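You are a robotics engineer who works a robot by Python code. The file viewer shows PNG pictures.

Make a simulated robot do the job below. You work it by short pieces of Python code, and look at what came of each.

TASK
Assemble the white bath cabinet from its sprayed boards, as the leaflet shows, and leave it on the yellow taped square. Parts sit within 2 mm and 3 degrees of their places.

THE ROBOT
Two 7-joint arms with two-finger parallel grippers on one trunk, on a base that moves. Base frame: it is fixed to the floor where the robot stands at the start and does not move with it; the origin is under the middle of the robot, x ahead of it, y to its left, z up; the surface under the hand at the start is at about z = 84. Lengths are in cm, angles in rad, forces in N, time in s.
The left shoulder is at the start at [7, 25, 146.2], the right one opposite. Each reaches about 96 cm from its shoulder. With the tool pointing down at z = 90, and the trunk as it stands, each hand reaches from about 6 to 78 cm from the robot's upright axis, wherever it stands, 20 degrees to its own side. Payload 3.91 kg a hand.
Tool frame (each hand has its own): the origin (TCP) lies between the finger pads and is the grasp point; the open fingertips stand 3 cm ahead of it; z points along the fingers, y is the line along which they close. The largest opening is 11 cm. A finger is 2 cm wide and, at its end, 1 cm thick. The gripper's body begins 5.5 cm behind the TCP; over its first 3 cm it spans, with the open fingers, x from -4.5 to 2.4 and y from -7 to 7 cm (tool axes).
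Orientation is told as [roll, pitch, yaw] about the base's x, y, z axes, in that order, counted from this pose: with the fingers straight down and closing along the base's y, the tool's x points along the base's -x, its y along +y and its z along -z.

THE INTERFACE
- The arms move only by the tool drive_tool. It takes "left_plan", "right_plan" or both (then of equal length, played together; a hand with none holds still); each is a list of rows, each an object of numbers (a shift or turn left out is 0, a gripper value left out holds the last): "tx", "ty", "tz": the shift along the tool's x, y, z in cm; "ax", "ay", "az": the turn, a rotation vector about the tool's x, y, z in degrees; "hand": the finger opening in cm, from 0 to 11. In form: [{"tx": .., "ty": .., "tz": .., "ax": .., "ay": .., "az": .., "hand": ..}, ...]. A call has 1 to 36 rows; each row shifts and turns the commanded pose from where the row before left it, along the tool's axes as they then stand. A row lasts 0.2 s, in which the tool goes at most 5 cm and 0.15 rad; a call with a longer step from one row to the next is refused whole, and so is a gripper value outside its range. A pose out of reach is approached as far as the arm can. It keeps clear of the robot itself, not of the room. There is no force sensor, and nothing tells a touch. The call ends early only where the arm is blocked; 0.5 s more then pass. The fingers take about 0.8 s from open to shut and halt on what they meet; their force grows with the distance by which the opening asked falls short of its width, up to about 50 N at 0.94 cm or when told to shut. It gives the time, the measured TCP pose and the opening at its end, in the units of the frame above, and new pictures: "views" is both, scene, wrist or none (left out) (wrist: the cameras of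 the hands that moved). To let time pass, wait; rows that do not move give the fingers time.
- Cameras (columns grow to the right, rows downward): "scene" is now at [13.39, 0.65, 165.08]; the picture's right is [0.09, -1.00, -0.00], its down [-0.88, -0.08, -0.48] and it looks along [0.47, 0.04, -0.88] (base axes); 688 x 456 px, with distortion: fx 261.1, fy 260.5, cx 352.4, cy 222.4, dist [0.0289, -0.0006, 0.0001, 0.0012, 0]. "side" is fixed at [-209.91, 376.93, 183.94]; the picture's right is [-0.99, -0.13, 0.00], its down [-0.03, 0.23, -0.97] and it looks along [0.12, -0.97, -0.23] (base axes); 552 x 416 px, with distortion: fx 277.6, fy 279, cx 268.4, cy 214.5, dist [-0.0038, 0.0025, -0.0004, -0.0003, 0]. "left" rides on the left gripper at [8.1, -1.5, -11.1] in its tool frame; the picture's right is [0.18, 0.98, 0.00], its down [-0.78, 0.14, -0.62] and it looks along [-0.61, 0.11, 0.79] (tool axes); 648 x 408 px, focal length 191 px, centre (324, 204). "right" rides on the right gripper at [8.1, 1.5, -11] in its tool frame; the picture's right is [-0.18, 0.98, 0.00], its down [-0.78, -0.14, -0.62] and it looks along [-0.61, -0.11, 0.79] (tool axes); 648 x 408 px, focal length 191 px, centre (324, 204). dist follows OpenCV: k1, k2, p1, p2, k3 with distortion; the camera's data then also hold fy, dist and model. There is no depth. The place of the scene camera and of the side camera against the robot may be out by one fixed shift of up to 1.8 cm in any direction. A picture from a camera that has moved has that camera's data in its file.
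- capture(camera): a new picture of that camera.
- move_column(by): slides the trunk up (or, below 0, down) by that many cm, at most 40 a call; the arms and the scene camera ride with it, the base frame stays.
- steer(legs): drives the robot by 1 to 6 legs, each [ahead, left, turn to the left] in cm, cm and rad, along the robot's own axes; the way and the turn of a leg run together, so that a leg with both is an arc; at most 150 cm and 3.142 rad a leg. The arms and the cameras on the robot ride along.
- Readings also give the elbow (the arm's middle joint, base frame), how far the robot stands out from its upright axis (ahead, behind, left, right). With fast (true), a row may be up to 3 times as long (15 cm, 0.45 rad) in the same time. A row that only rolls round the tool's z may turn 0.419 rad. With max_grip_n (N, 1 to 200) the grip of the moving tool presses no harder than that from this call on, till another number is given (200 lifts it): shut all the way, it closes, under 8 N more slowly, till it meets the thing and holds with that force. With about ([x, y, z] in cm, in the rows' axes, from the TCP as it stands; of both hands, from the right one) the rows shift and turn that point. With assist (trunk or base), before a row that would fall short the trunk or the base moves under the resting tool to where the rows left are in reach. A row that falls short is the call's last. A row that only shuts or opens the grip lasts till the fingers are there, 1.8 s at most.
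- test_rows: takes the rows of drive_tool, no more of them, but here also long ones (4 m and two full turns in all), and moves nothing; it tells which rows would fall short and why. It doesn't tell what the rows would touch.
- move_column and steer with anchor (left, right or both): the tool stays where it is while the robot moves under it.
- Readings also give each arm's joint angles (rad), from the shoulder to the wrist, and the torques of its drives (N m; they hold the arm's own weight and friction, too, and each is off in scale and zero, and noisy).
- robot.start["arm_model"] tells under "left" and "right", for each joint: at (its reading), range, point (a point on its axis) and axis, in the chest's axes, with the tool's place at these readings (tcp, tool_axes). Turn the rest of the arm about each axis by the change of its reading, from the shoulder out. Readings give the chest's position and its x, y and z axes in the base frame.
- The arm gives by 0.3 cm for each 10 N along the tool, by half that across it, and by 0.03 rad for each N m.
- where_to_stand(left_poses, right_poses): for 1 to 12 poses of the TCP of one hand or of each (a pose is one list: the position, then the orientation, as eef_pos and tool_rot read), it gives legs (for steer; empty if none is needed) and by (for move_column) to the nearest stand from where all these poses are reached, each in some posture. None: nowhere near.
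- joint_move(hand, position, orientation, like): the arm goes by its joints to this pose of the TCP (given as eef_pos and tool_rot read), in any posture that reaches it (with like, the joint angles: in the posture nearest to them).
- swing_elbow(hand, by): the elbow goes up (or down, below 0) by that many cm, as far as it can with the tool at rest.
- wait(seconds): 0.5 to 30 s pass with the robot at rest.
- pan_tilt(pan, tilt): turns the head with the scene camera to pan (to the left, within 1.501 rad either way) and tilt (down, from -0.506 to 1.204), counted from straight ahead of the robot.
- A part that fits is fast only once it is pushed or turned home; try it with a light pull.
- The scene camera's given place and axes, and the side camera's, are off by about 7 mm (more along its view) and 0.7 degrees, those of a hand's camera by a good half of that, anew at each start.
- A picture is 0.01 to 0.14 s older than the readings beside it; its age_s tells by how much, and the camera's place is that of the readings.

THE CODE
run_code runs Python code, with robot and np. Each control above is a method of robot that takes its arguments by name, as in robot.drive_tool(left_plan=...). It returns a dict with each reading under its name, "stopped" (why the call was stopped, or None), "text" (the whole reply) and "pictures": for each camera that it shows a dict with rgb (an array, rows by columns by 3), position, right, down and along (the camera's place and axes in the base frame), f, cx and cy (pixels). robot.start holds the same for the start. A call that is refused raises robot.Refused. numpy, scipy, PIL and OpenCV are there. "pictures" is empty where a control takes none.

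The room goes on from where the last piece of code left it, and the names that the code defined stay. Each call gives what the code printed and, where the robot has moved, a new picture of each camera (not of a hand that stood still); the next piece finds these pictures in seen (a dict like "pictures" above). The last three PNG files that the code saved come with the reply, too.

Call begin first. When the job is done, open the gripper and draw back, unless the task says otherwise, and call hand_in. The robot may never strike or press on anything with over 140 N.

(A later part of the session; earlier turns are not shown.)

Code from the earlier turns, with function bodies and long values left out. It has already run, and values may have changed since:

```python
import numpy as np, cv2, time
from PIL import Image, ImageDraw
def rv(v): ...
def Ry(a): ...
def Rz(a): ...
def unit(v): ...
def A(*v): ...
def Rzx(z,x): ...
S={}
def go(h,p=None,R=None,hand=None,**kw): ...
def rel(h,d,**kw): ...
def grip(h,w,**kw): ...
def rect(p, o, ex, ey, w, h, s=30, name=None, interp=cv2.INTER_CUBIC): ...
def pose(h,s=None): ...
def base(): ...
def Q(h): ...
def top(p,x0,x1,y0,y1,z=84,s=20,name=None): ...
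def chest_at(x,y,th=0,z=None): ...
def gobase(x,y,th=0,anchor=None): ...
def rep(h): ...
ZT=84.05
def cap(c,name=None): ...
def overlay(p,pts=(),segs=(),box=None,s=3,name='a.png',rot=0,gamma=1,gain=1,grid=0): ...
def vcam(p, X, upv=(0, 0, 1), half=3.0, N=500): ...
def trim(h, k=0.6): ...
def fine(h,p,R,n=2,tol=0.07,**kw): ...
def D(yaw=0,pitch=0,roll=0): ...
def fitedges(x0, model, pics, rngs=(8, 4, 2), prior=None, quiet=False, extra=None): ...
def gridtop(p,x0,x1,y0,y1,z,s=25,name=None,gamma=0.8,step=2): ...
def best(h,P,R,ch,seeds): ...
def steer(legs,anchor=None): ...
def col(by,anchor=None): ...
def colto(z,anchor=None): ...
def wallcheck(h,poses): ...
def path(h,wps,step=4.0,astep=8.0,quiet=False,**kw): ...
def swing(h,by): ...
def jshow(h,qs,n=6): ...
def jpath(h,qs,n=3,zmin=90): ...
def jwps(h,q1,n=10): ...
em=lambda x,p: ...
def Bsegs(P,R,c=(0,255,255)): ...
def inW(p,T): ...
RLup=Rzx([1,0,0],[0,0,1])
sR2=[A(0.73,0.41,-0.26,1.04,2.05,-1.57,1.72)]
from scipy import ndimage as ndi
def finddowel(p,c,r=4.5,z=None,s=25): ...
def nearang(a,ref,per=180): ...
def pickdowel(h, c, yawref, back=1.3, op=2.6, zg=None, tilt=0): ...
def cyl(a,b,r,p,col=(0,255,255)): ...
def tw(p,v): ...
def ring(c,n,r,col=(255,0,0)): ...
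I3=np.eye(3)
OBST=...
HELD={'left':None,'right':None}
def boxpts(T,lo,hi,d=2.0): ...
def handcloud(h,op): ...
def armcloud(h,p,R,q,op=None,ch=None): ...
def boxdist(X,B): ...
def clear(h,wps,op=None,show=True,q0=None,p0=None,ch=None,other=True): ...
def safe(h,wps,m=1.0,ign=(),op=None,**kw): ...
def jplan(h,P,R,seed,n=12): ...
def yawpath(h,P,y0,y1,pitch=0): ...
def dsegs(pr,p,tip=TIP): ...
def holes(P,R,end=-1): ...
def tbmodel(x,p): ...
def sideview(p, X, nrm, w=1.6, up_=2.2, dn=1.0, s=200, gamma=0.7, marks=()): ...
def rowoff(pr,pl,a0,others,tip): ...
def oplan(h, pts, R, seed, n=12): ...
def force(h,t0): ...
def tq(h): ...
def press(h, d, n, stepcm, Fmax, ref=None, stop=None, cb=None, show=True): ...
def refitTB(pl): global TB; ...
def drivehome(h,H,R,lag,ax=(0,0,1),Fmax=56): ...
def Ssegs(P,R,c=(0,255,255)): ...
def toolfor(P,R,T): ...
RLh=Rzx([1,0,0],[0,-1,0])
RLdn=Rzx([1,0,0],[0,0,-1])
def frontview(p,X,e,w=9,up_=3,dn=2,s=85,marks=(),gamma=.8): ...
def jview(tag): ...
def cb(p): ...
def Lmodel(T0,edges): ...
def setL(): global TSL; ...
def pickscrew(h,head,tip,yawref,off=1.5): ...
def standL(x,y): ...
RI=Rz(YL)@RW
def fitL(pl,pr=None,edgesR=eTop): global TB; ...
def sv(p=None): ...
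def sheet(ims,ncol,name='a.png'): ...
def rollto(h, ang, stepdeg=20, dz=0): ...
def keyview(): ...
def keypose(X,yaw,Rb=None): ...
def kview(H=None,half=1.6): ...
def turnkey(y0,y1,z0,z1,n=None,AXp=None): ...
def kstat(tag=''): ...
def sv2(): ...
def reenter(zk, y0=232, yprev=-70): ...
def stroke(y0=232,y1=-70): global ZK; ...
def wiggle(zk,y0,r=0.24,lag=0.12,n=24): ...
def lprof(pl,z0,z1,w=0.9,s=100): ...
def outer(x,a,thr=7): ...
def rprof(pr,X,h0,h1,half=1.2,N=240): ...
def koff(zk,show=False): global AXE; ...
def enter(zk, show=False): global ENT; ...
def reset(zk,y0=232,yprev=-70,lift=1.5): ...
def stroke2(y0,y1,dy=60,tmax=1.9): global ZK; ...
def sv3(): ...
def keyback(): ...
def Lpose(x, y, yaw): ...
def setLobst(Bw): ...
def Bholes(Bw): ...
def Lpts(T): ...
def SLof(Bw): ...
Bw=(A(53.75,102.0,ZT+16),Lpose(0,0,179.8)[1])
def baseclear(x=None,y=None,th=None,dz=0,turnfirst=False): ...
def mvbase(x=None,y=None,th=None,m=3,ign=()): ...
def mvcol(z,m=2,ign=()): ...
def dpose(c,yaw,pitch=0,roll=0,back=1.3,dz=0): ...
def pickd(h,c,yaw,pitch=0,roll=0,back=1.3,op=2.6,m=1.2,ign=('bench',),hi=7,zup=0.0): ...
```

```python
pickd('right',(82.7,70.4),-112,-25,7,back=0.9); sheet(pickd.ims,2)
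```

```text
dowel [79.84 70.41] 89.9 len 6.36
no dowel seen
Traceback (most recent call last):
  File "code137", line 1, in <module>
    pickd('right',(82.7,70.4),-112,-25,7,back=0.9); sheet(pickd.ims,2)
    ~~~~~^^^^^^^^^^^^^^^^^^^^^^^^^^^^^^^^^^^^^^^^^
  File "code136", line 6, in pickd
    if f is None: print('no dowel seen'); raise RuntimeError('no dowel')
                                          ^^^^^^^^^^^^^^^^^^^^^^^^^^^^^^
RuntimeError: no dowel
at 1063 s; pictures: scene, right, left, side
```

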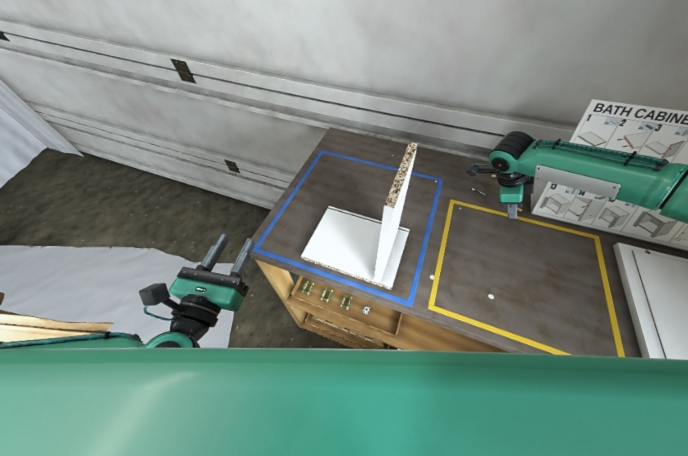

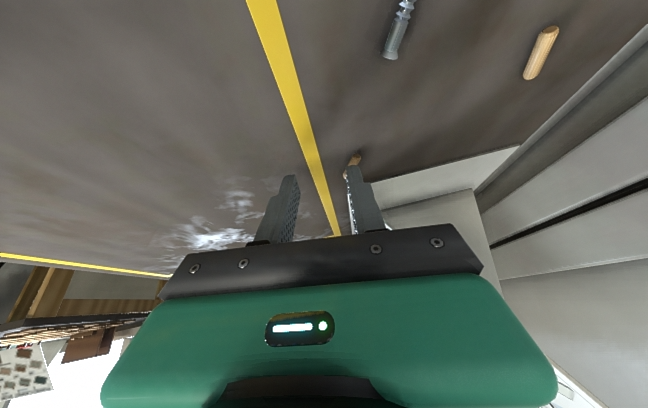

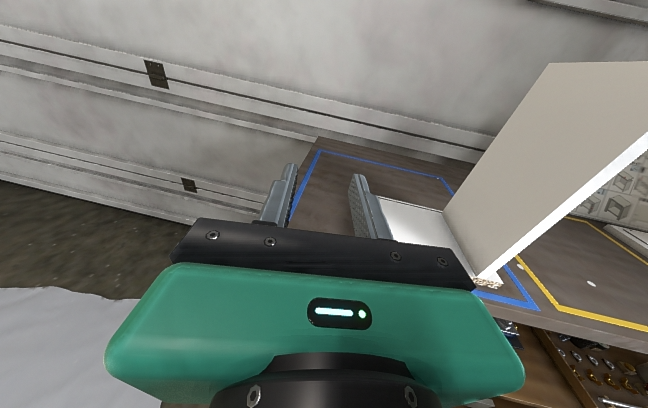

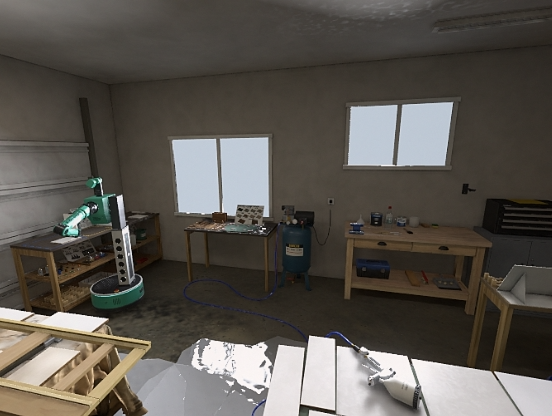

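```python
def finddowel(p,c,r=4.5,z=None,s=25):
    z=ZT+0.4 if z is None else z
    a=top(p,c[0]-r,c[0]+r,c[1]-r,c[1]+r,z,s).astype(float)
    f=a[...,0]-a[...,2]; tape=((a[...,1]-a[...,2])>0.42*a[...,1])&((a[...,0]-a[...,1])<0.2*a[...,0])&(f>50)
    tape=ndi.binary_dilation(ndi.binary_opening(tape,iterations=2),iterations=9)
    f=ndi.gaussian_filter(f,1.0); bg=np.median(f[a.sum(2)>0]); f[tape]=bg; pk=np.percentile(f,100*(1-0.55/(2*r)**2))
    if pk-bg<12: return None
    lab,n=ndi.label(f>bg+0.42*(pk-bg)); out=[]
    for i in range(1,n+1):
        jj,ii=np.nonzero(lab==i)
        if not 1.0<len(ii)/s/s<5.5: continue
        X=np.c_[c[0]+r-(jj+.5)/s,c[1]+r-(ii+.5)/s]; m=X.mean(0); w,v=np.linalg.eigh(np.cov((X-m).T)); d=v[:,1]
        t=(X-m)@d
        if t.max()-t.min()<4.4: out.append((np.linalg.norm(m-np.array(c[:2])),m,np.degrees(np.arctan2(d[1],d[0])),t.max()-t.min()))
    if not out: return None
    return min(out,key=lambda o:o[0])[1:]
rel('right',(0,1.5,4),quiet=True); p=cap('right'); print(finddowel(p,(82.7,70.4),3.2))
gridtop(p,77,88,64,76,ZT+.4,s=50,name='a.png',step=1)
```

```text
(array([82.65, 70.51]), np.float64(68.48433544706091), np.float64(3.2174627479523537))
at 1064 s; pictures: scene, right, left, side, a.png
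```

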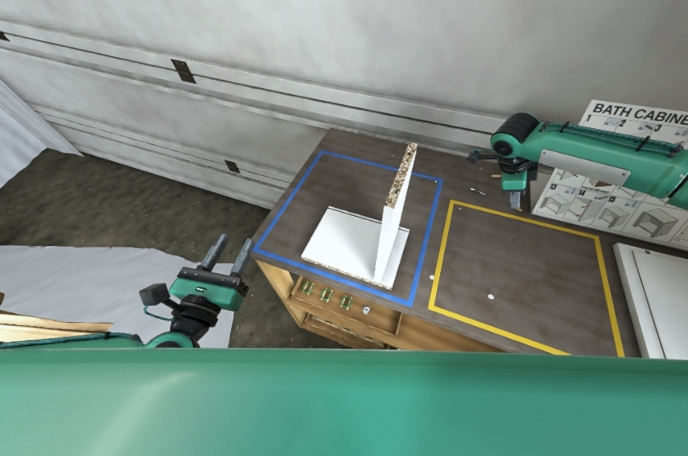

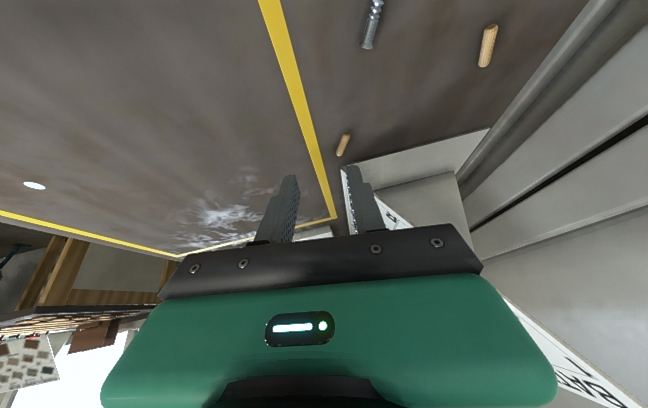

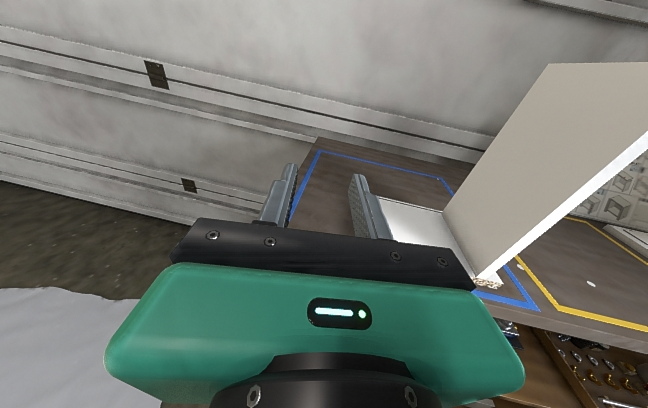

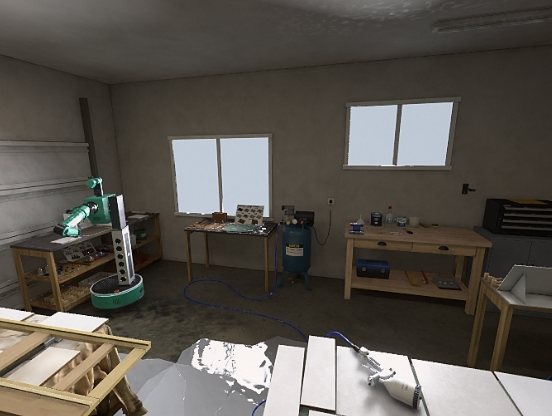

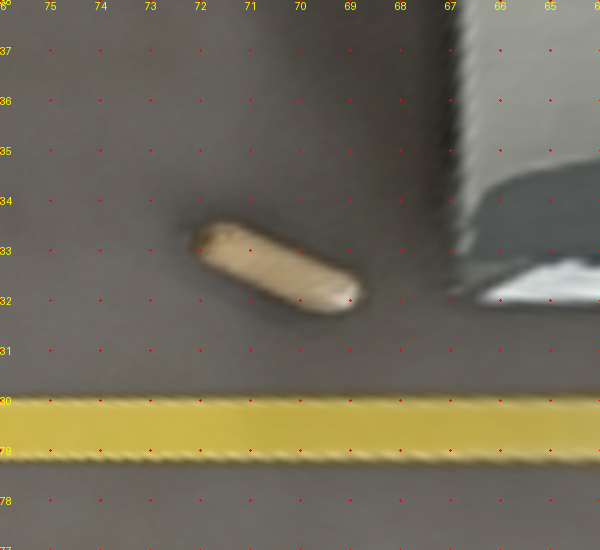

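```python
pickd('right',(82.65,70.5),-111.5,-25,7,back=0.9,hi=6); sheet(pickd.ims,2)
```

```text
dowel [82.56 70.4 ] 67.4 len 3.19
dowel [79.9  68.05] 78.4 len 2.49
Traceback (most recent call last):
  File "code139", line 1, in <module>
    pickd('right',(82.65,70.5),-111.5,-25,7,back=0.9,hi=6); sheet(pickd.ims,2)
    ~~~~~^^^^^^^^^^^^^^^^^^^^^^^^^^^^^^^^^^^^^^^^^^^^^^^^^
  File "code136", line 8, in pickd
    if i==1 and moved>0.6: raise RuntimeError('dowel moved')
                           ^^^^^^^^^^^^^^^^^^^^^^^^^^^^^^^^^
RuntimeError: dowel moved
at 1066 s; pictures: scene, right, left, side
```

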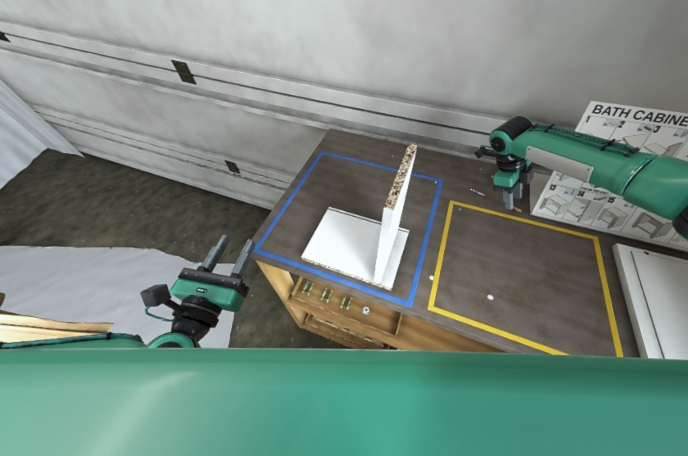

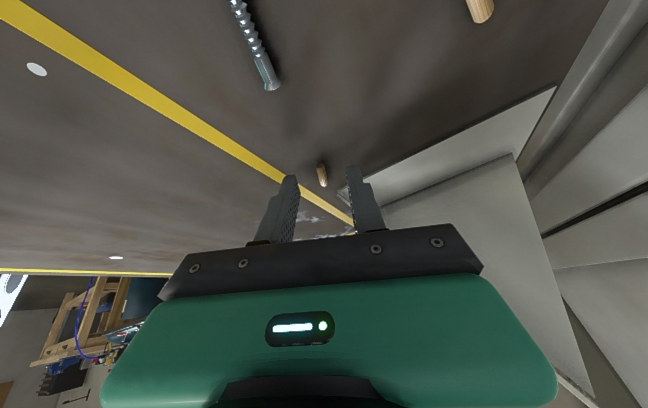

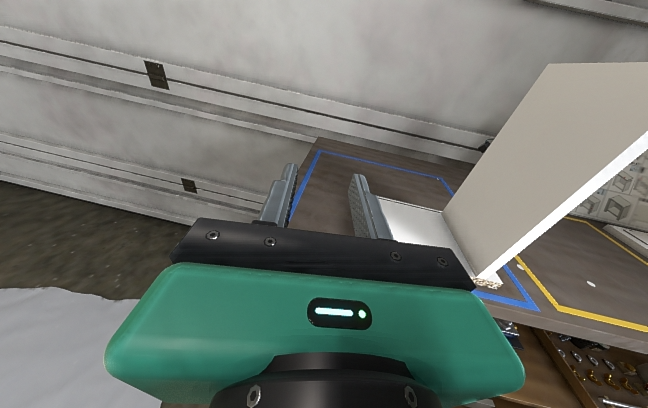

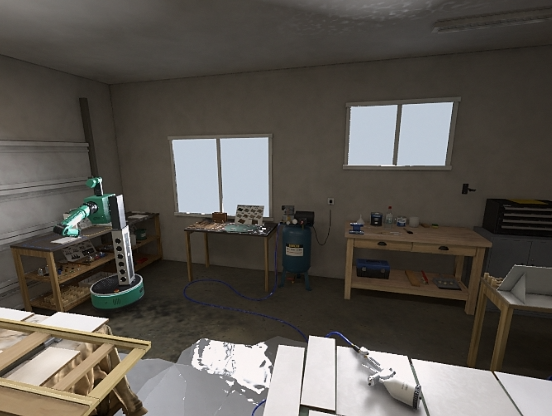

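```python
def finishpick(h,c,yaw,pitch=0,roll=0,back=1.3,op=2.6,m=1.2,ign=('bench',),zup=0):
    P,R=dpose(c,yaw,pitch,roll,back,dz=zup)
    o=clear(h,[(P,R)],op=op,show=False); assert all(v>m for k,v in o.items() if k not in ign),o
    fine(h,P+A(0,0,1.0),R,hand=op,step=1)
    go(h,P,R,step=0.45,quiet=True); p0=cap(h); print('at',p0['tcp'][0]-P)
    grip(h,0); p1=cap(h)
    go(h,P-4*R[:,2],R,step=1.5,quiet=True); p2=cap(h); print('held',S[h+'_opening'])
    u=D(yaw)[:,0]; C=A(c[0],c[1],ZT+.4); Pm,Rm=p0['tcp']
    pickd.tip=Rm.T@(C-1.5*u-Pm); pickd.dir=Rm.T@-u; pickd.tip[1]=0; pickd.dir[1]=0; pickd.dir=unit(pickd.dir); pickd.P=(P,R); pickd.c=c
    print('tip',pickd.tip,'dir',pickd.dir)
    pickd.ims=[overlay(p,segs=cyl(tw(p,pickd.tip),tw(p,pickd.tip-3*pickd.dir),.4,p),box=(285,135,365,215),s=5,name=None,gamma=.7) for p in(p0,p2)]
    return S[h+'_opening']
finishpick('right',(82.6,70.45),-112,-25,7,back=0.9); sheet(pickd.ims,2)
```

```text
right fine [83.02 72.54 88.39] e [-0.09 -0.1   0.11] [ 0.1  -0.35 -0.26]
at [-0.01 -0.22  0.12]
right opening 0.0
held 0.0
tip [-1.95  0.    4.17] dir [-0.91  0.    0.42]
at 1071 s; pictures: scene, right, left, side, a.png
```

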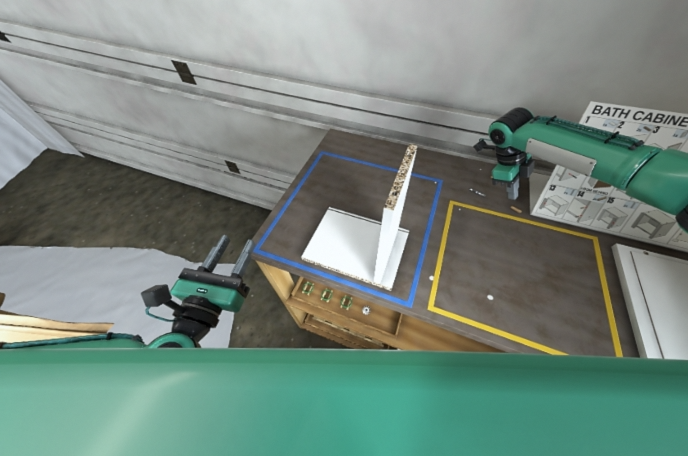

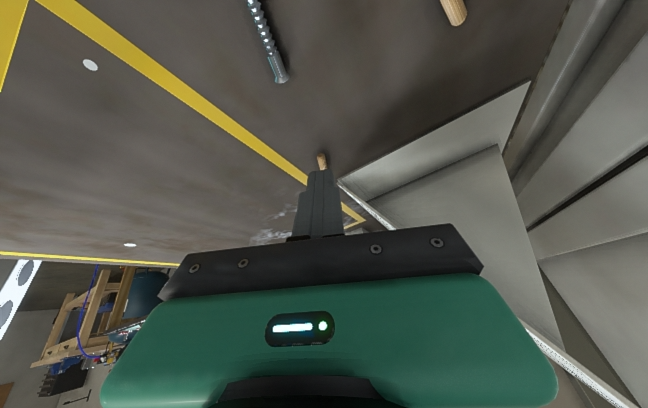

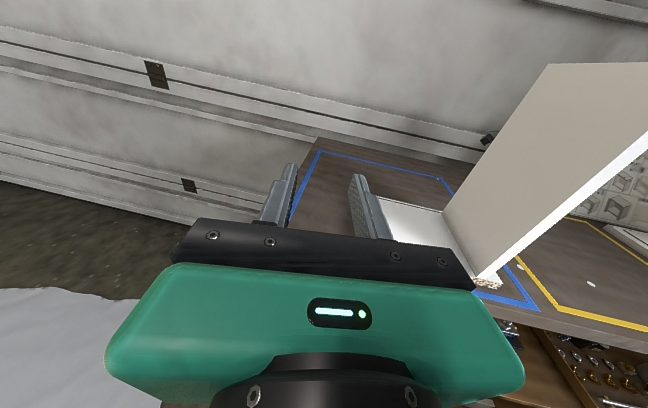

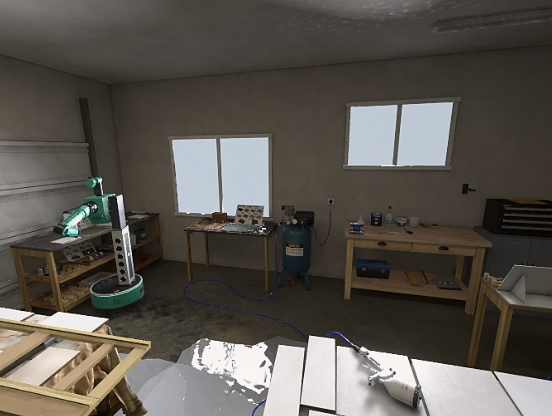

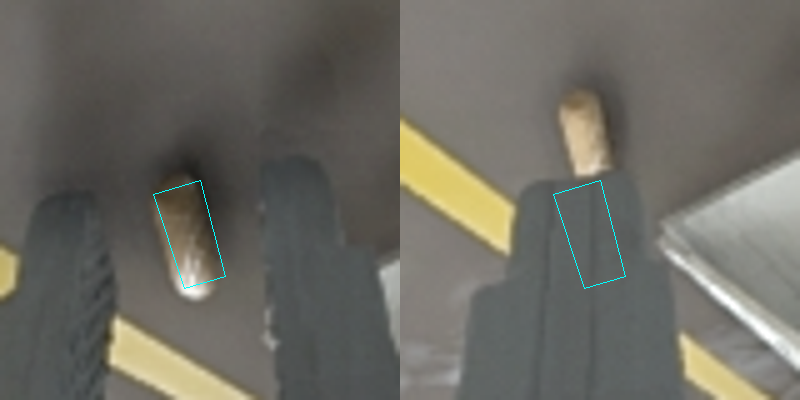

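```python
grip('right',5); rel('right',(0,1,2),quiet=True); p=cap('right'); f=finddowel(p,(82.6,70.45),2.4); print(f)
for pi in(-25,-30):
    P,R=dpose(f[0],nearang(f[1],-112),pi,0,0.15); clear('right',[(P+A(0,0,1),R),(P,R)],op=2.6)
```

```text
right opening 4.98
(array([82.35, 70.49]), np.float64(68.04879525325408), np.float64(3.2604300255490433))
clear {'bench': -0.0, 'leaf': 1.2, 'leaf2': 2.7} ikerr 0.00 marg 0.21 q [ 1.23  0.75 -1.56  1.13  1.25 -1.67  2.72]
clear {'bench': -0.0, 'leaf': 2.0, 'leaf2': 2.9} ikerr 0.00 marg 0.22 q [ 1.24  0.69 -1.59  1.07  1.23 -1.73  2.71]
at 1072 s; pictures: scene, right, left, side
```

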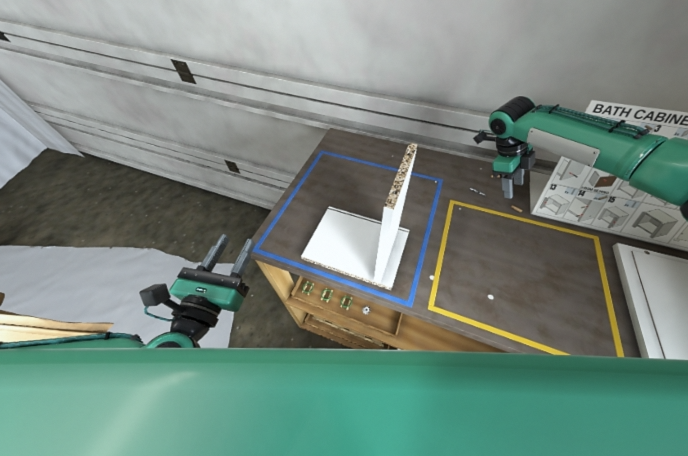

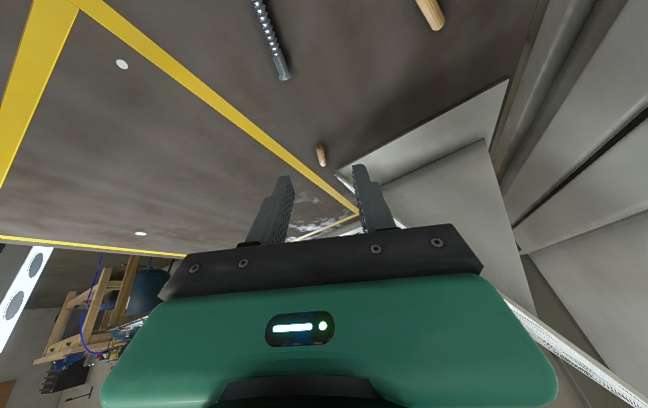

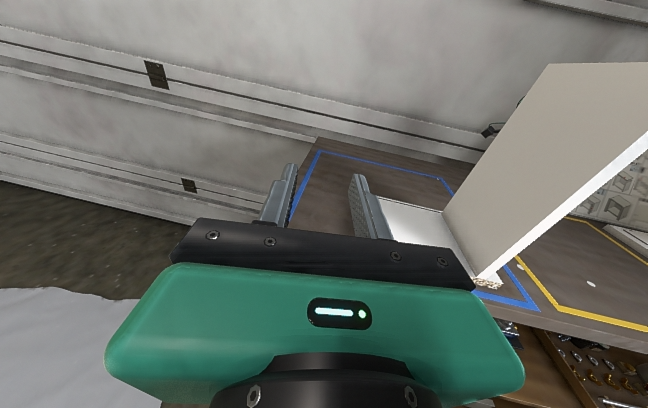

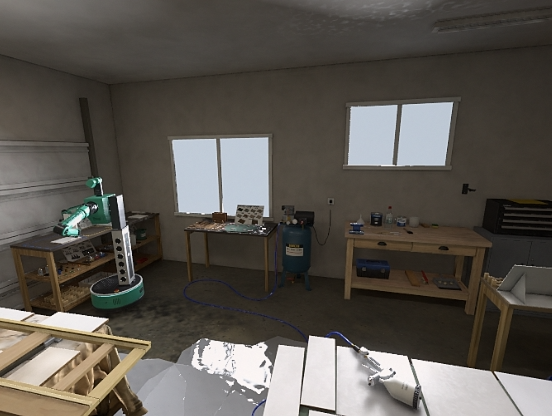

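```python
finishpick('right',f[0]+A(0.05,0),-112,-26,0,back=0.15,zup=-0.2,m=1.1); sheet(pickd.ims,2)
```

```text
right fine [82.95 71.78 88.14] e [-0.01 -0.09  0.17] [ 0.21  0.39 -0.23]
at [ 0.11 -0.05  0.11]
right opening 0.63
held 0.63
tip [-1.53  0.    3.66] dir [-0.9   0.    0.44]
at 1078 s; pictures: scene, right, left, side, a.png
```

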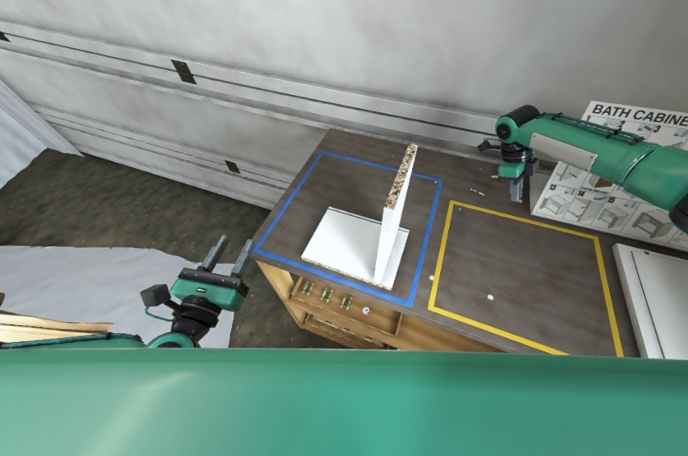

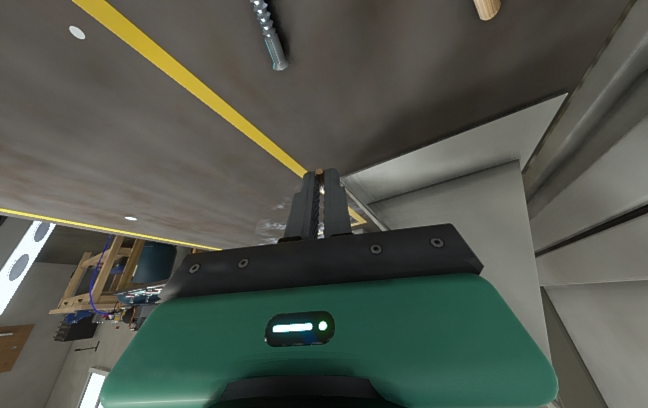

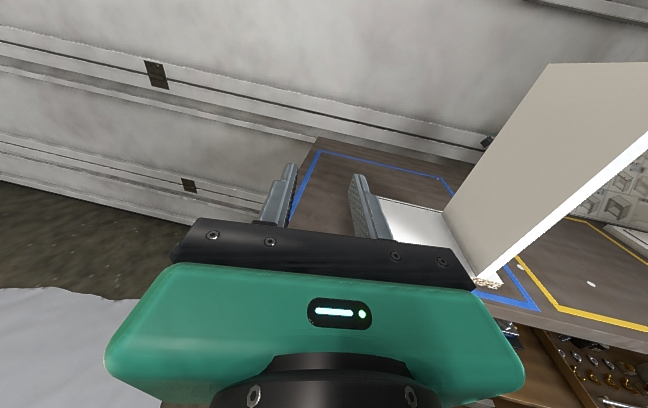

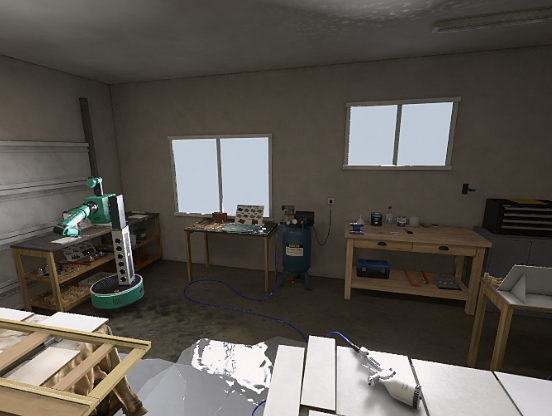

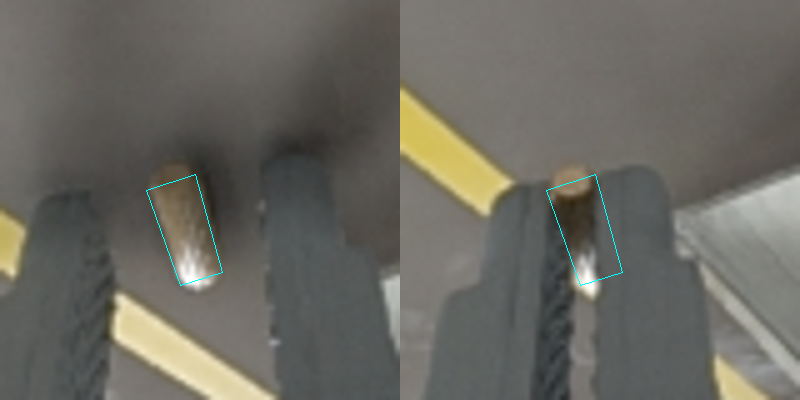

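```python
def putd(h,c,yaw,pitch,roll,back,zup=0.0):
    P,R=dpose(c,yaw,pitch,roll,back,dz=zup)
    safe(h,[(P+A(0,0,5),R)],m=1.5,quiet=True); fine(h,P+A(0,0,0.8),R,step=1.5,n=1); go(h,P,R,step=0.4,quiet=True)
    grip(h,1.2); grip(h,2.6); rel(h,(0,0,5),step=1.5,quiet=True)
rel('right',(-3,1,2),quiet=True)
putd('right',(61,66),-70,-26,0,0.15,zup=-0.1)
p=cap('right'); DW1=finddowel(p,(61,66),3); print(DW1)
safe('right',[(A(75,76,98),D(-70,0,0))],m=2,quiet=True)
pickd('right',(95,76.6),-70,0,6,back=1.3,zup=-0.1); sheet(pickd.ims,2)
```

```text
right fine [60.5  67.29 87.85] e [ 0.   -0.1  -0.02] [ 0.11  0.16 -0.07]
right opening 1.2
right opening 2.58
(array([61.03, 66.09]), np.float64(110.96724626216707), np.float64(3.434962823051152))
dowel [94.72 76.68] 109.7 len 3.20
dowel [94.71 76.53] 109.9 len 3.30
right fine [93.98 77.65 88.08] e [-0.03  0.    0.05] [-0.01 -0.02  0.22]
at [0.16 0.04 0.14]
right opening 0.6
held 0.6
tip [-2.79  0.    2.71] dir [-1.  0.  0.]
at 1094 s; pictures: scene, right, left, side, a.png
```

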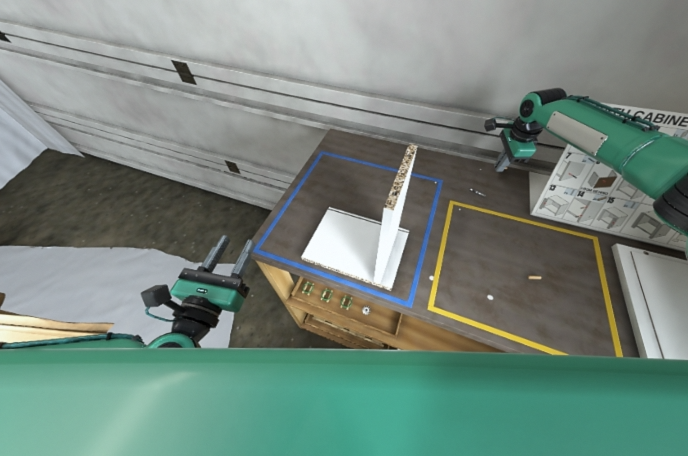

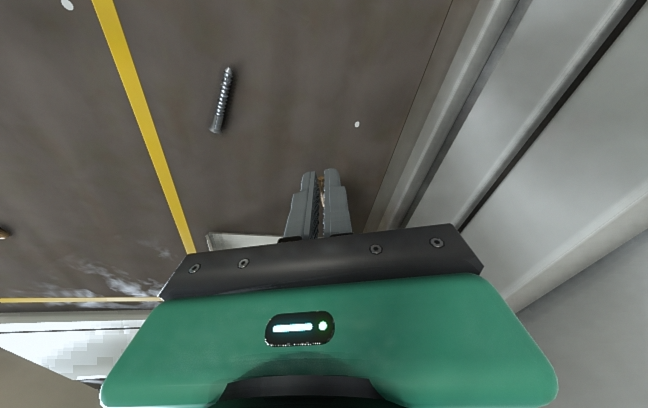

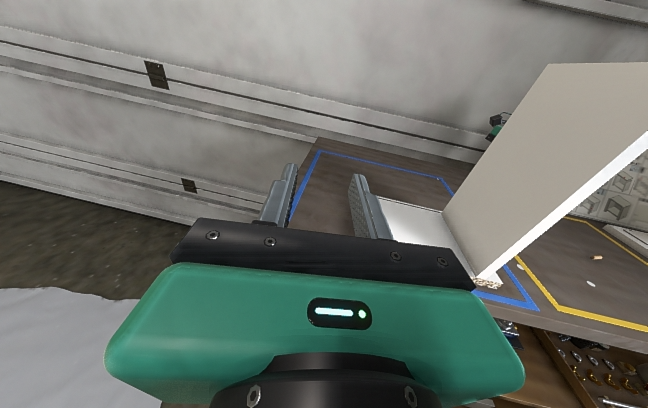

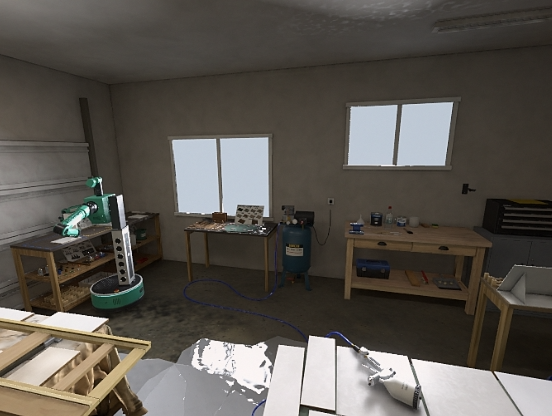

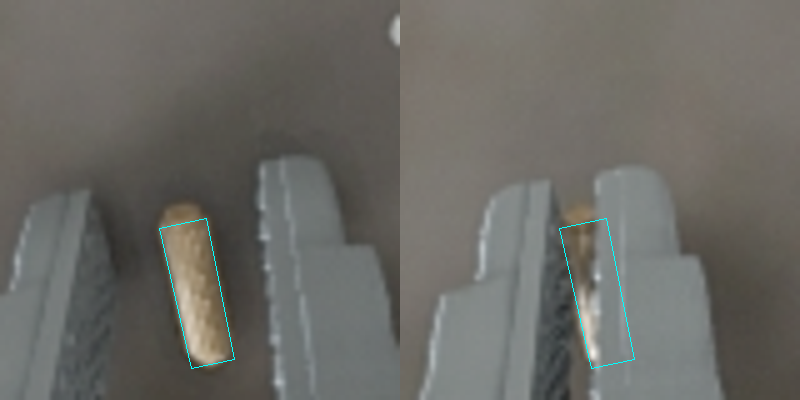

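```python
TIP=pickd.tip.copy()
safe('right',[(A(80,76,100),D(-60)),(A(58,70,112),D(-20))],m=2,quiet=True)
print(RI,sR2[0])
HB=[tw(Bw,(14.4,8.4-a,0)) for a in(3.3,13.3)]; print(HB)
PLh=tw(Bw,(9.0,-8.4+2.5,0))
for bx,by in[(-20,85),(-12,85),(-12,95),(-20,95),(-12,105),(-5,100)]:
    for cz in(135,145):
        ch=chest_at(bx,by,0,cz)
        m,q=best('left',PLh,RLup,ch,[A(0.3,0.5,-0.9,1.8,2,0.8,1.4)])
        r=[best('right',H-RI@TIP+A(0,0,1),RI,ch,[sR2[0]]) for H in HB]
        print(bx,by,cz,'L',round(m,2),'R',[round(a[0],2) for a in r],r[0][1])
```

```text
[[ 0.    0.94  0.34]
 [ 0.   -0.34  0.94]
 [ 1.    0.    0.  ]] [ 0.73  0.41 -0.26  1.04  2.05 -1.57  1.72]
[array([ 58.85, 101.98, 114.45]), array([ 48.85, 102.02, 114.45])]
-20 85 135 L 0.44 R [np.float64(0.37), np.float64(0.54)] [ 0.93 -0.04 -0.66  0.97  1.83 -0.68  1.89]
-20 85 145 L 0.7 R [np.float64(0.27), np.float64(0.46)] [ 0.85 -0.13 -0.52  0.75  1.88 -0.78  1.57]
-12 85 135 L 0.46 R [np.float64(0.53), np.float64(0.37)] [ 0.85  0.13 -0.85  1.34  1.72 -0.49  2.18]
-12 85 145 L 0.68 R [np.float64(0.42), np.float64(0.56)] [ 0.67  0.02 -0.7   1.18  1.8  -0.6   1.82]
-12 95 135 L 0.56 R [np.float64(0.63), np.float64(0.54)] [ 0.72  0.22 -0.62  1.46  1.69 -0.7   2.16]
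-12 95 145 L 0.58 R [np.float64(0.53), np.float64(0.66)] [ 0.58  0.13 -0.52  1.31  1.75 -0.78  1.85]
-20 95 135 L 0.57 R [np.float64(0.49), np.float64(0.65)] [ 0.85  0.09 -0.51  1.11  1.77 -0.83  1.94]
-20 95 145 L 0.53 R [np.float64(0.41), np.float64(0.56)] [ 0.77  0.01 -0.41  0.92  1.81 -0.9   1.66]
-12 105 135 L 0.43 R [np.float64(0.7), np.float64(0.66)] [ 0.63  0.29 -0.4   1.51  1.73 -0.9   2.11]
-12 105 145 L 0.44 R [np.float64(0.61), np.float64(0.72)] [ 0.52  0.21 -0.32  1.35  1.76 -0.97  1.84]
-5 100 135 L 0.48 R [np.float64(0.72), np.float64(0.46)] [ 0.53  0.31 -0.5   1.74  1.57 -0.77  2.29]
-5 100 145 L 0.55 R [np.float64(0.66), np.float64(0.62)] [ 0.4   0.26 -0.47  1.6   1.7  -0.79  1.96]
at 1097 s; pictures: scene, right, side
```

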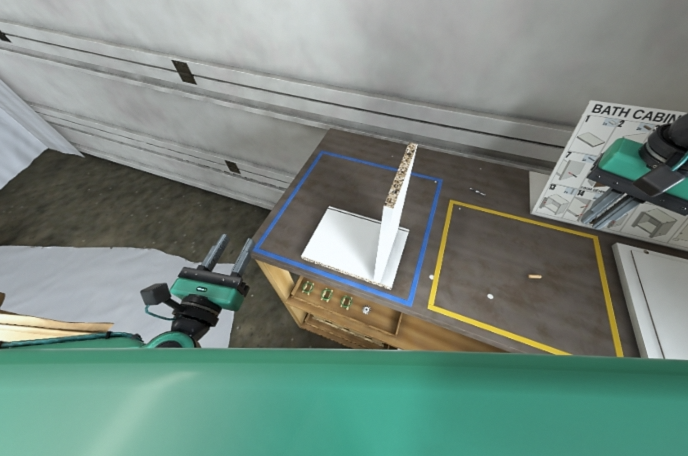

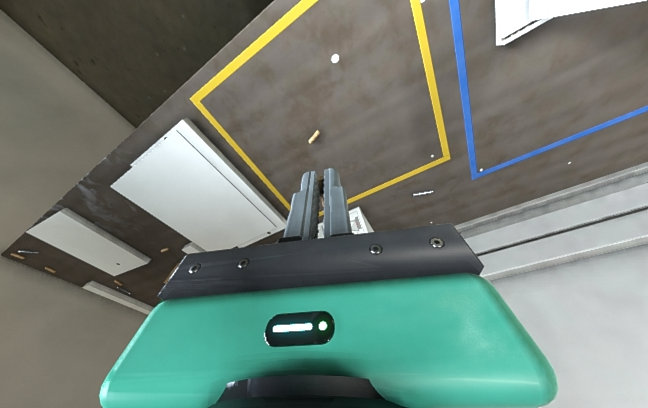

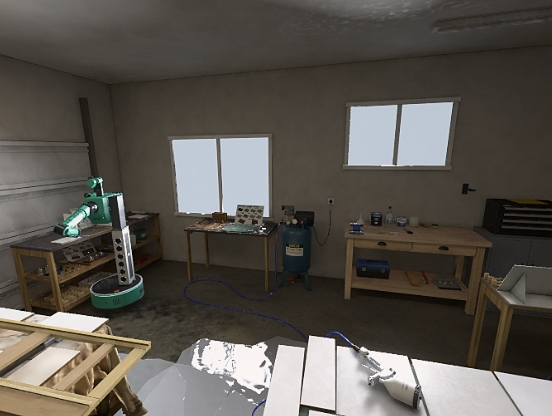

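```python
RI=Rzx((0,1,0),(0,0,1))
mvcol(137); mvbase(-9,100,0)
safe('left',[(PLh+A(-14,3,3),RLup,4.5),(PLh+A(-7,0,0),RLup)],m=1.5,quiet=True)
pl=cap('left'); rep('left'); rep('right')
overlay(pl,segs=Bsegs(*Bw)+Bholes(Bw),box=(230,40,430,250),s=4)
```

```text
chest z 136.99
baseW [ -8.69 100.16   0.42]
left pos [ 40.58 102.09 108.94] err [-0.27  0.07 -0.11] aerr [ 0.15 -0.04 -0.18] open 4.47 q [ 0.53  0.38 -1.4   2.05  2.18  1.48  1.4 ] elb [ 17. 139. 105.]
right pos [ 31.12  62.5  123.29] err [-0.03 -0.05 -0.01] aerr [ 0.04 -0.04 -0.  ] open 0.6 q [ 1.57  1.44 -1.38  2.29  1.69 -1.71  1.55] elb [  6.  36. 137.]
at 1105 s; pictures: scene, right, left, side, a.png
```

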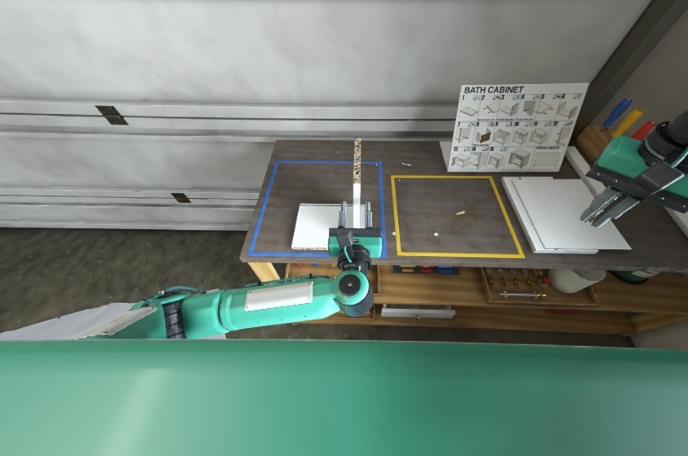

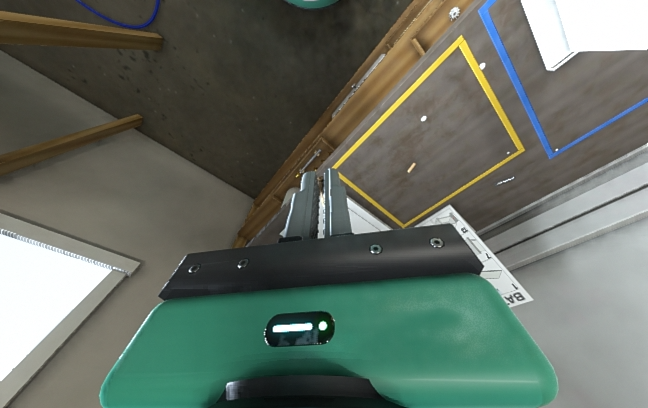

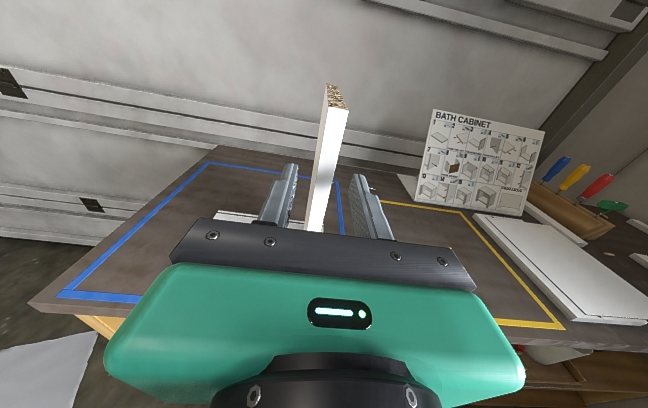

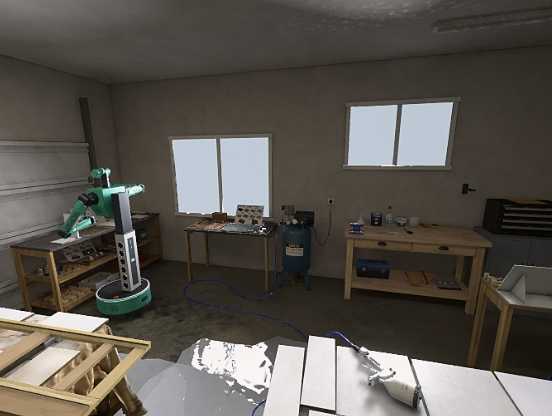

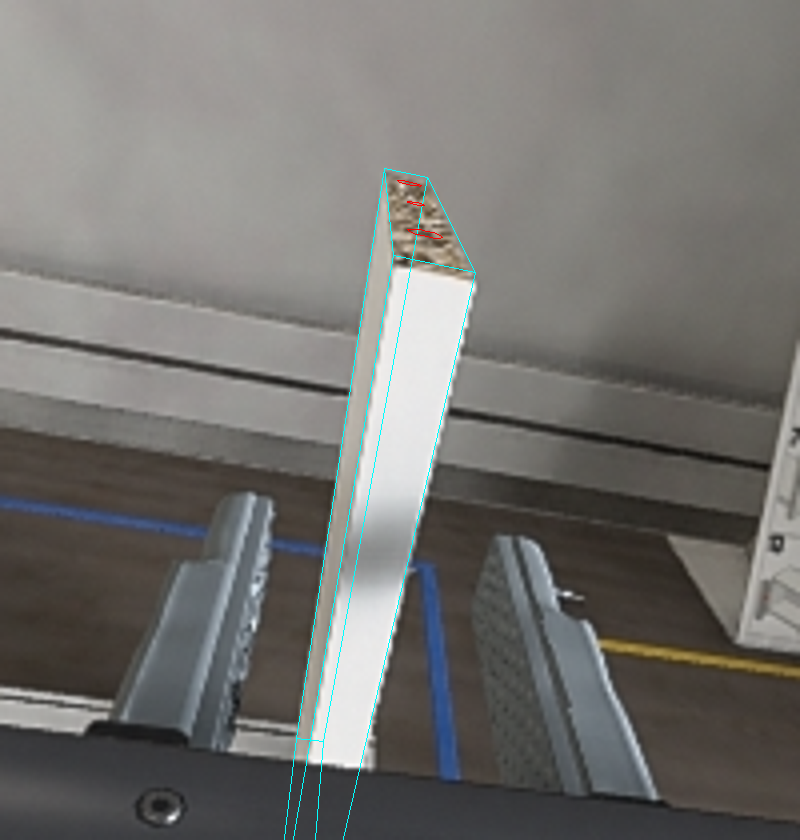

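```python
fine('left',PLh+A(-4,0,0),RLup,n=1); go('left',PLh,RLup,step=1.5,quiet=True); grip('left',0)
pl=cap('left'); P_,R_=pl['tcp']
def endmodel(T0):
    def m(x,p):
        P,R=T0(); P=P+x[:3]; R=rv(x[3:6])@R; c=lambda a,b,d:P+R@A(a,b*8.4,d*.8)
        return [(c(14.4,-1,-1),c(10,-1,-1),None,0),(c(14.4,-1,1),c(10,-1,1),None,0),(c(14.4,-1,-1),c(14.4,-1,1),None,0),(c(14.4,-1,-1),c(14.4,1,-1),None,0),(c(14.4,1,-1),c(14.4,1,1),None,0),(c(14.4,-1,1),c(14.4,1,1),None,0)]
    return m
m=endmodel(lambda:Bw); x=fitedges(np.zeros(6),m,[pl],rngs=(4,2),prior=[.1,.2,.1,.2,.1,.4]); print(fitedges.info)
Bw=(Bw[0]+x[:3],rv(x[3:6])@Bw[1]); TB=(R_.T@(Bw[0]-P_),R_.T@Bw[1]); setLobst(Bw)
HB=[tw(Bw,(14.4,8.4-a,0)) for a in(3.3,13.3)]
i1=overlay(pl,segs=Bsegs(*Bw)+Bholes(Bw),box=(280,50,400,200),s=6,name=None)
Ppre=HB[0]-RI@TIP+A(0,0,2)
w=oplan('right',[A(50,75,122),Ppre+A(0,-8,2)],RI,sR2[0]); safe('right',w,m=2,quiet=True); safe('right',[(Ppre,RI)],m=1,quiet=True); trim('right')
pr=fine('right',HB[0]-RI@TIP+A(0,0,0.6),RI,step=1); pl=cap('left')
def dview(H,row,tip,h='right',o='left',others=()):
    pr=cap(h); pl=cap(o)
    a=sideview(pl,H,row,w=1.3,up_=2.3,dn=.7,s=170)
    v=vcam(pr,H,half=2.2,N=510); b=overlay(v,segs=ring(H,(0,0,1),.4)+cyl(tw(pr,tip),tw(pr,tip+A(1.8,0,0)),.4,v,(0,255,0)),s=1,name=None,gamma=.8)
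    print('tip-H',tw(pr,tip)-H)
    return [a,b]
row=A(1,0,0); e_=np.cross(row,[0,0,1.])
sheet([i1]+dview(HB[0],row,TIP),3)
```

```text
left fine [ 43.78 102.11 109.01] e [-0.07  0.08 -0.04] [ 0.09 -0.01  0.1 ]
left opening 1.58
fit [-0.205, 0.02, -0.218, -0.058, 0.588, -0.175] n 96 med 0.21
[(0, 0, 4, 0.2), (0, 1, 4, 0.72), (0, 2, 6, -0.25), (0, 3, 36, 0.37), (0, 4, 5, 0.02), (0, 5, 41, 0.06)]
right fine [ 58.73  99.38 117.5 ] e [-0.06  0.09 -0.07] [ 0.1  -0.28  0.06]
tip-H [-0.05  0.1   0.53]
at 1116 s; pictures: scene, right, left, side, a.png
```

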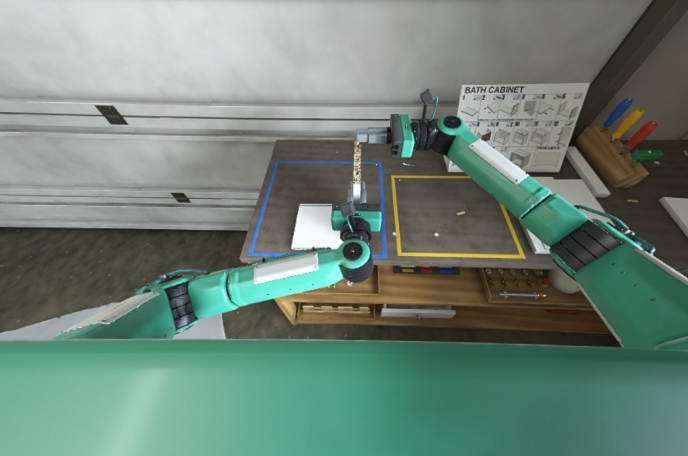

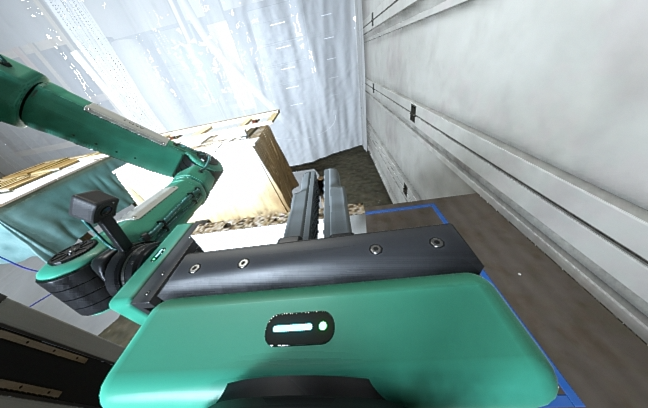

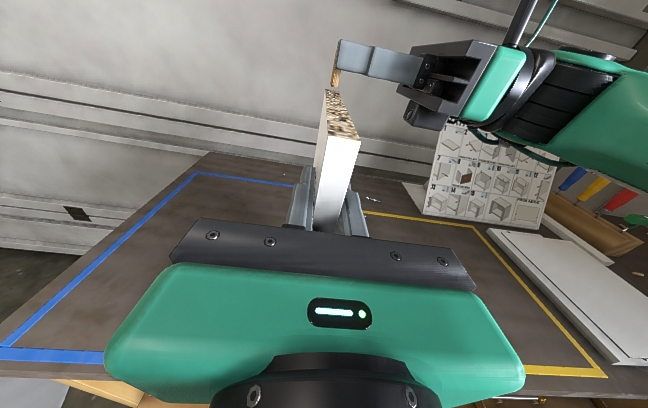

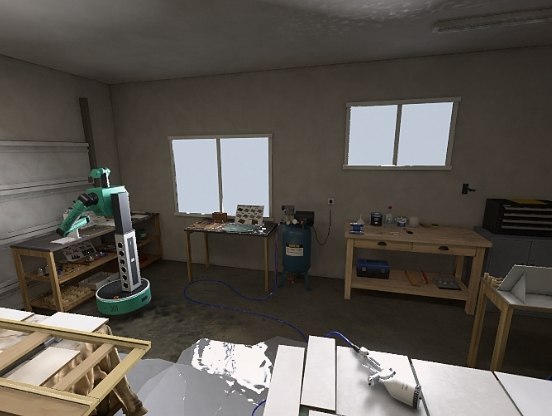

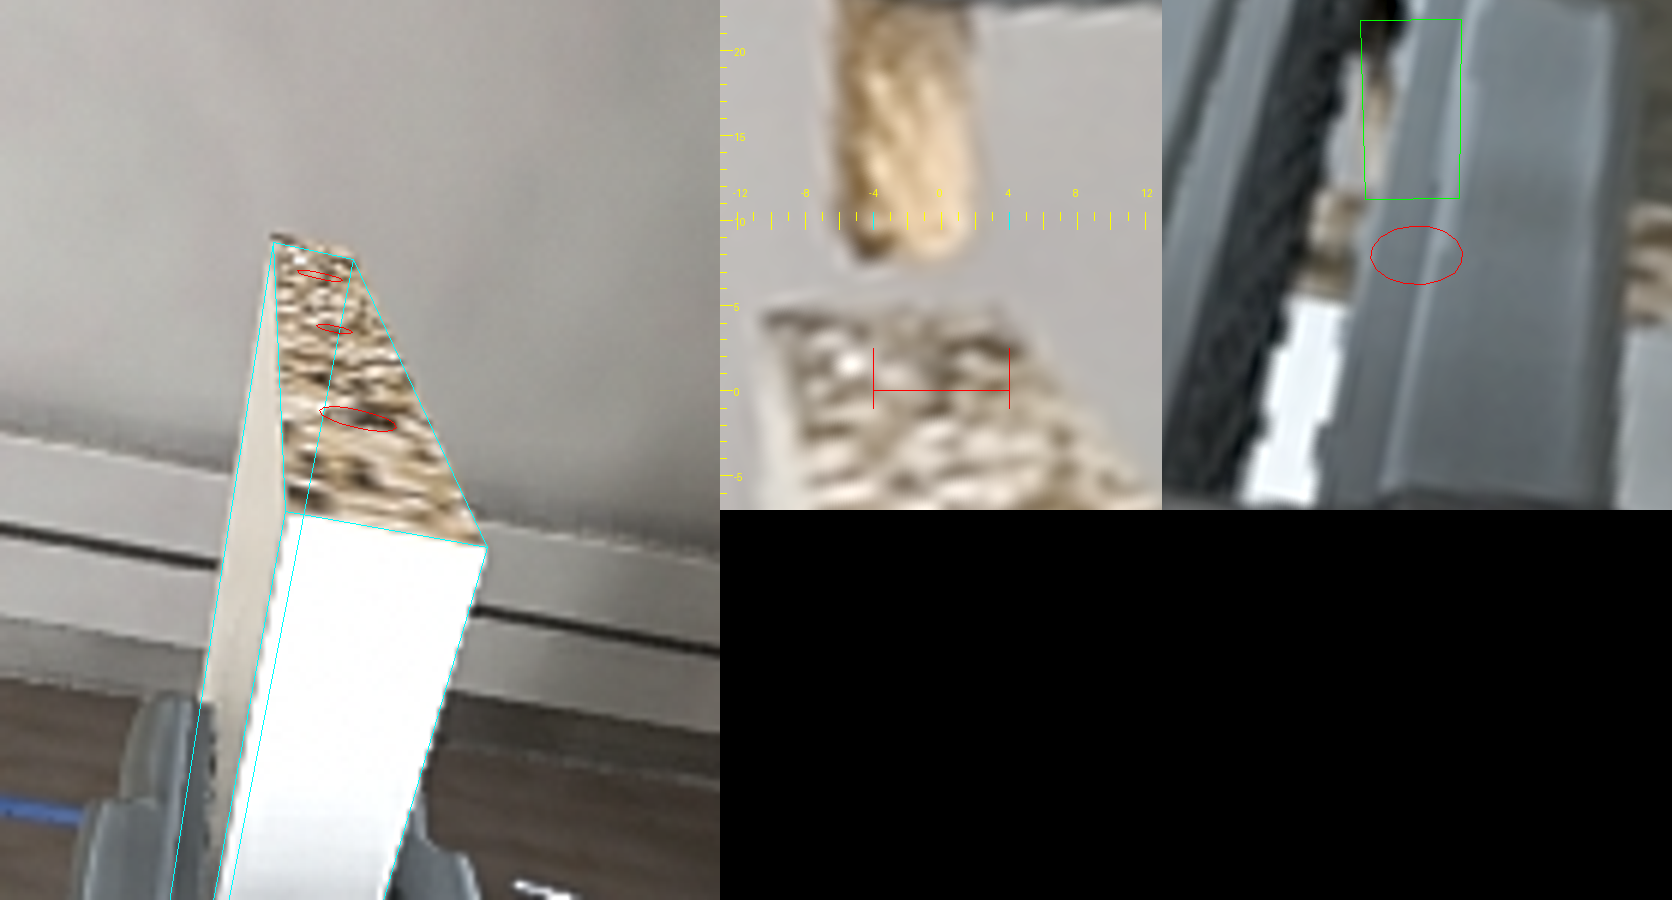

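```python
def rowimg(p,H,row,w=11,dw=1.6,s=88,marks=(),gamma=.8,n=(0,0,1)):
    row=unit(row); e=np.cross(row,n)
    a=rect(p,np.array(H)-w*row-dw*e,row,e,2*w,2*dw,s).astype(float); a=np.clip(a*235/np.percentile(a,98),0,255)
    im=Image.fromarray((255*(a/255)**gamma).astype(np.uint8)); d=ImageDraw.Draw(im)
    for k in range(-int(w*5)+1,int(w*5)):
        u=(w+k/5)*s; d.line([(u,0),(u,14 if k%5==0 else 7)],fill=(255,0,0))
        if k%5==0: d.text((u-4,15),str(k//5),fill=(255,0,0))
    for m_,r in marks:
        if r: d.ellipse([(w+m_-r)*s,(dw-r)*s,(w+m_+r)*s,(dw+r)*s],outline=(255,0,0))
        else: d.line([((w+m_)*s,(dw-.8)*s),((w+m_)*s,(dw+.8)*s)],fill=(0,255,255))
    return im
rel('right',-0.14*A(0,1,0)+A(0,0,-0.25),quiet=True)
pr=cap('right')
i1=rowimg(pr,HB[0]-4*row,row,w=9,s=100,marks=[(4,.4),(-1,.25),(-6,.4),(7.3,0)])
sheet([i1],1,'b.png'); sheet(dview(HB[0],row,TIP),2)
```

```text
tip-H [-0.04 -0.13  0.33]
at 1116 s; pictures: scene, right, left, side, b.png, a.png
```

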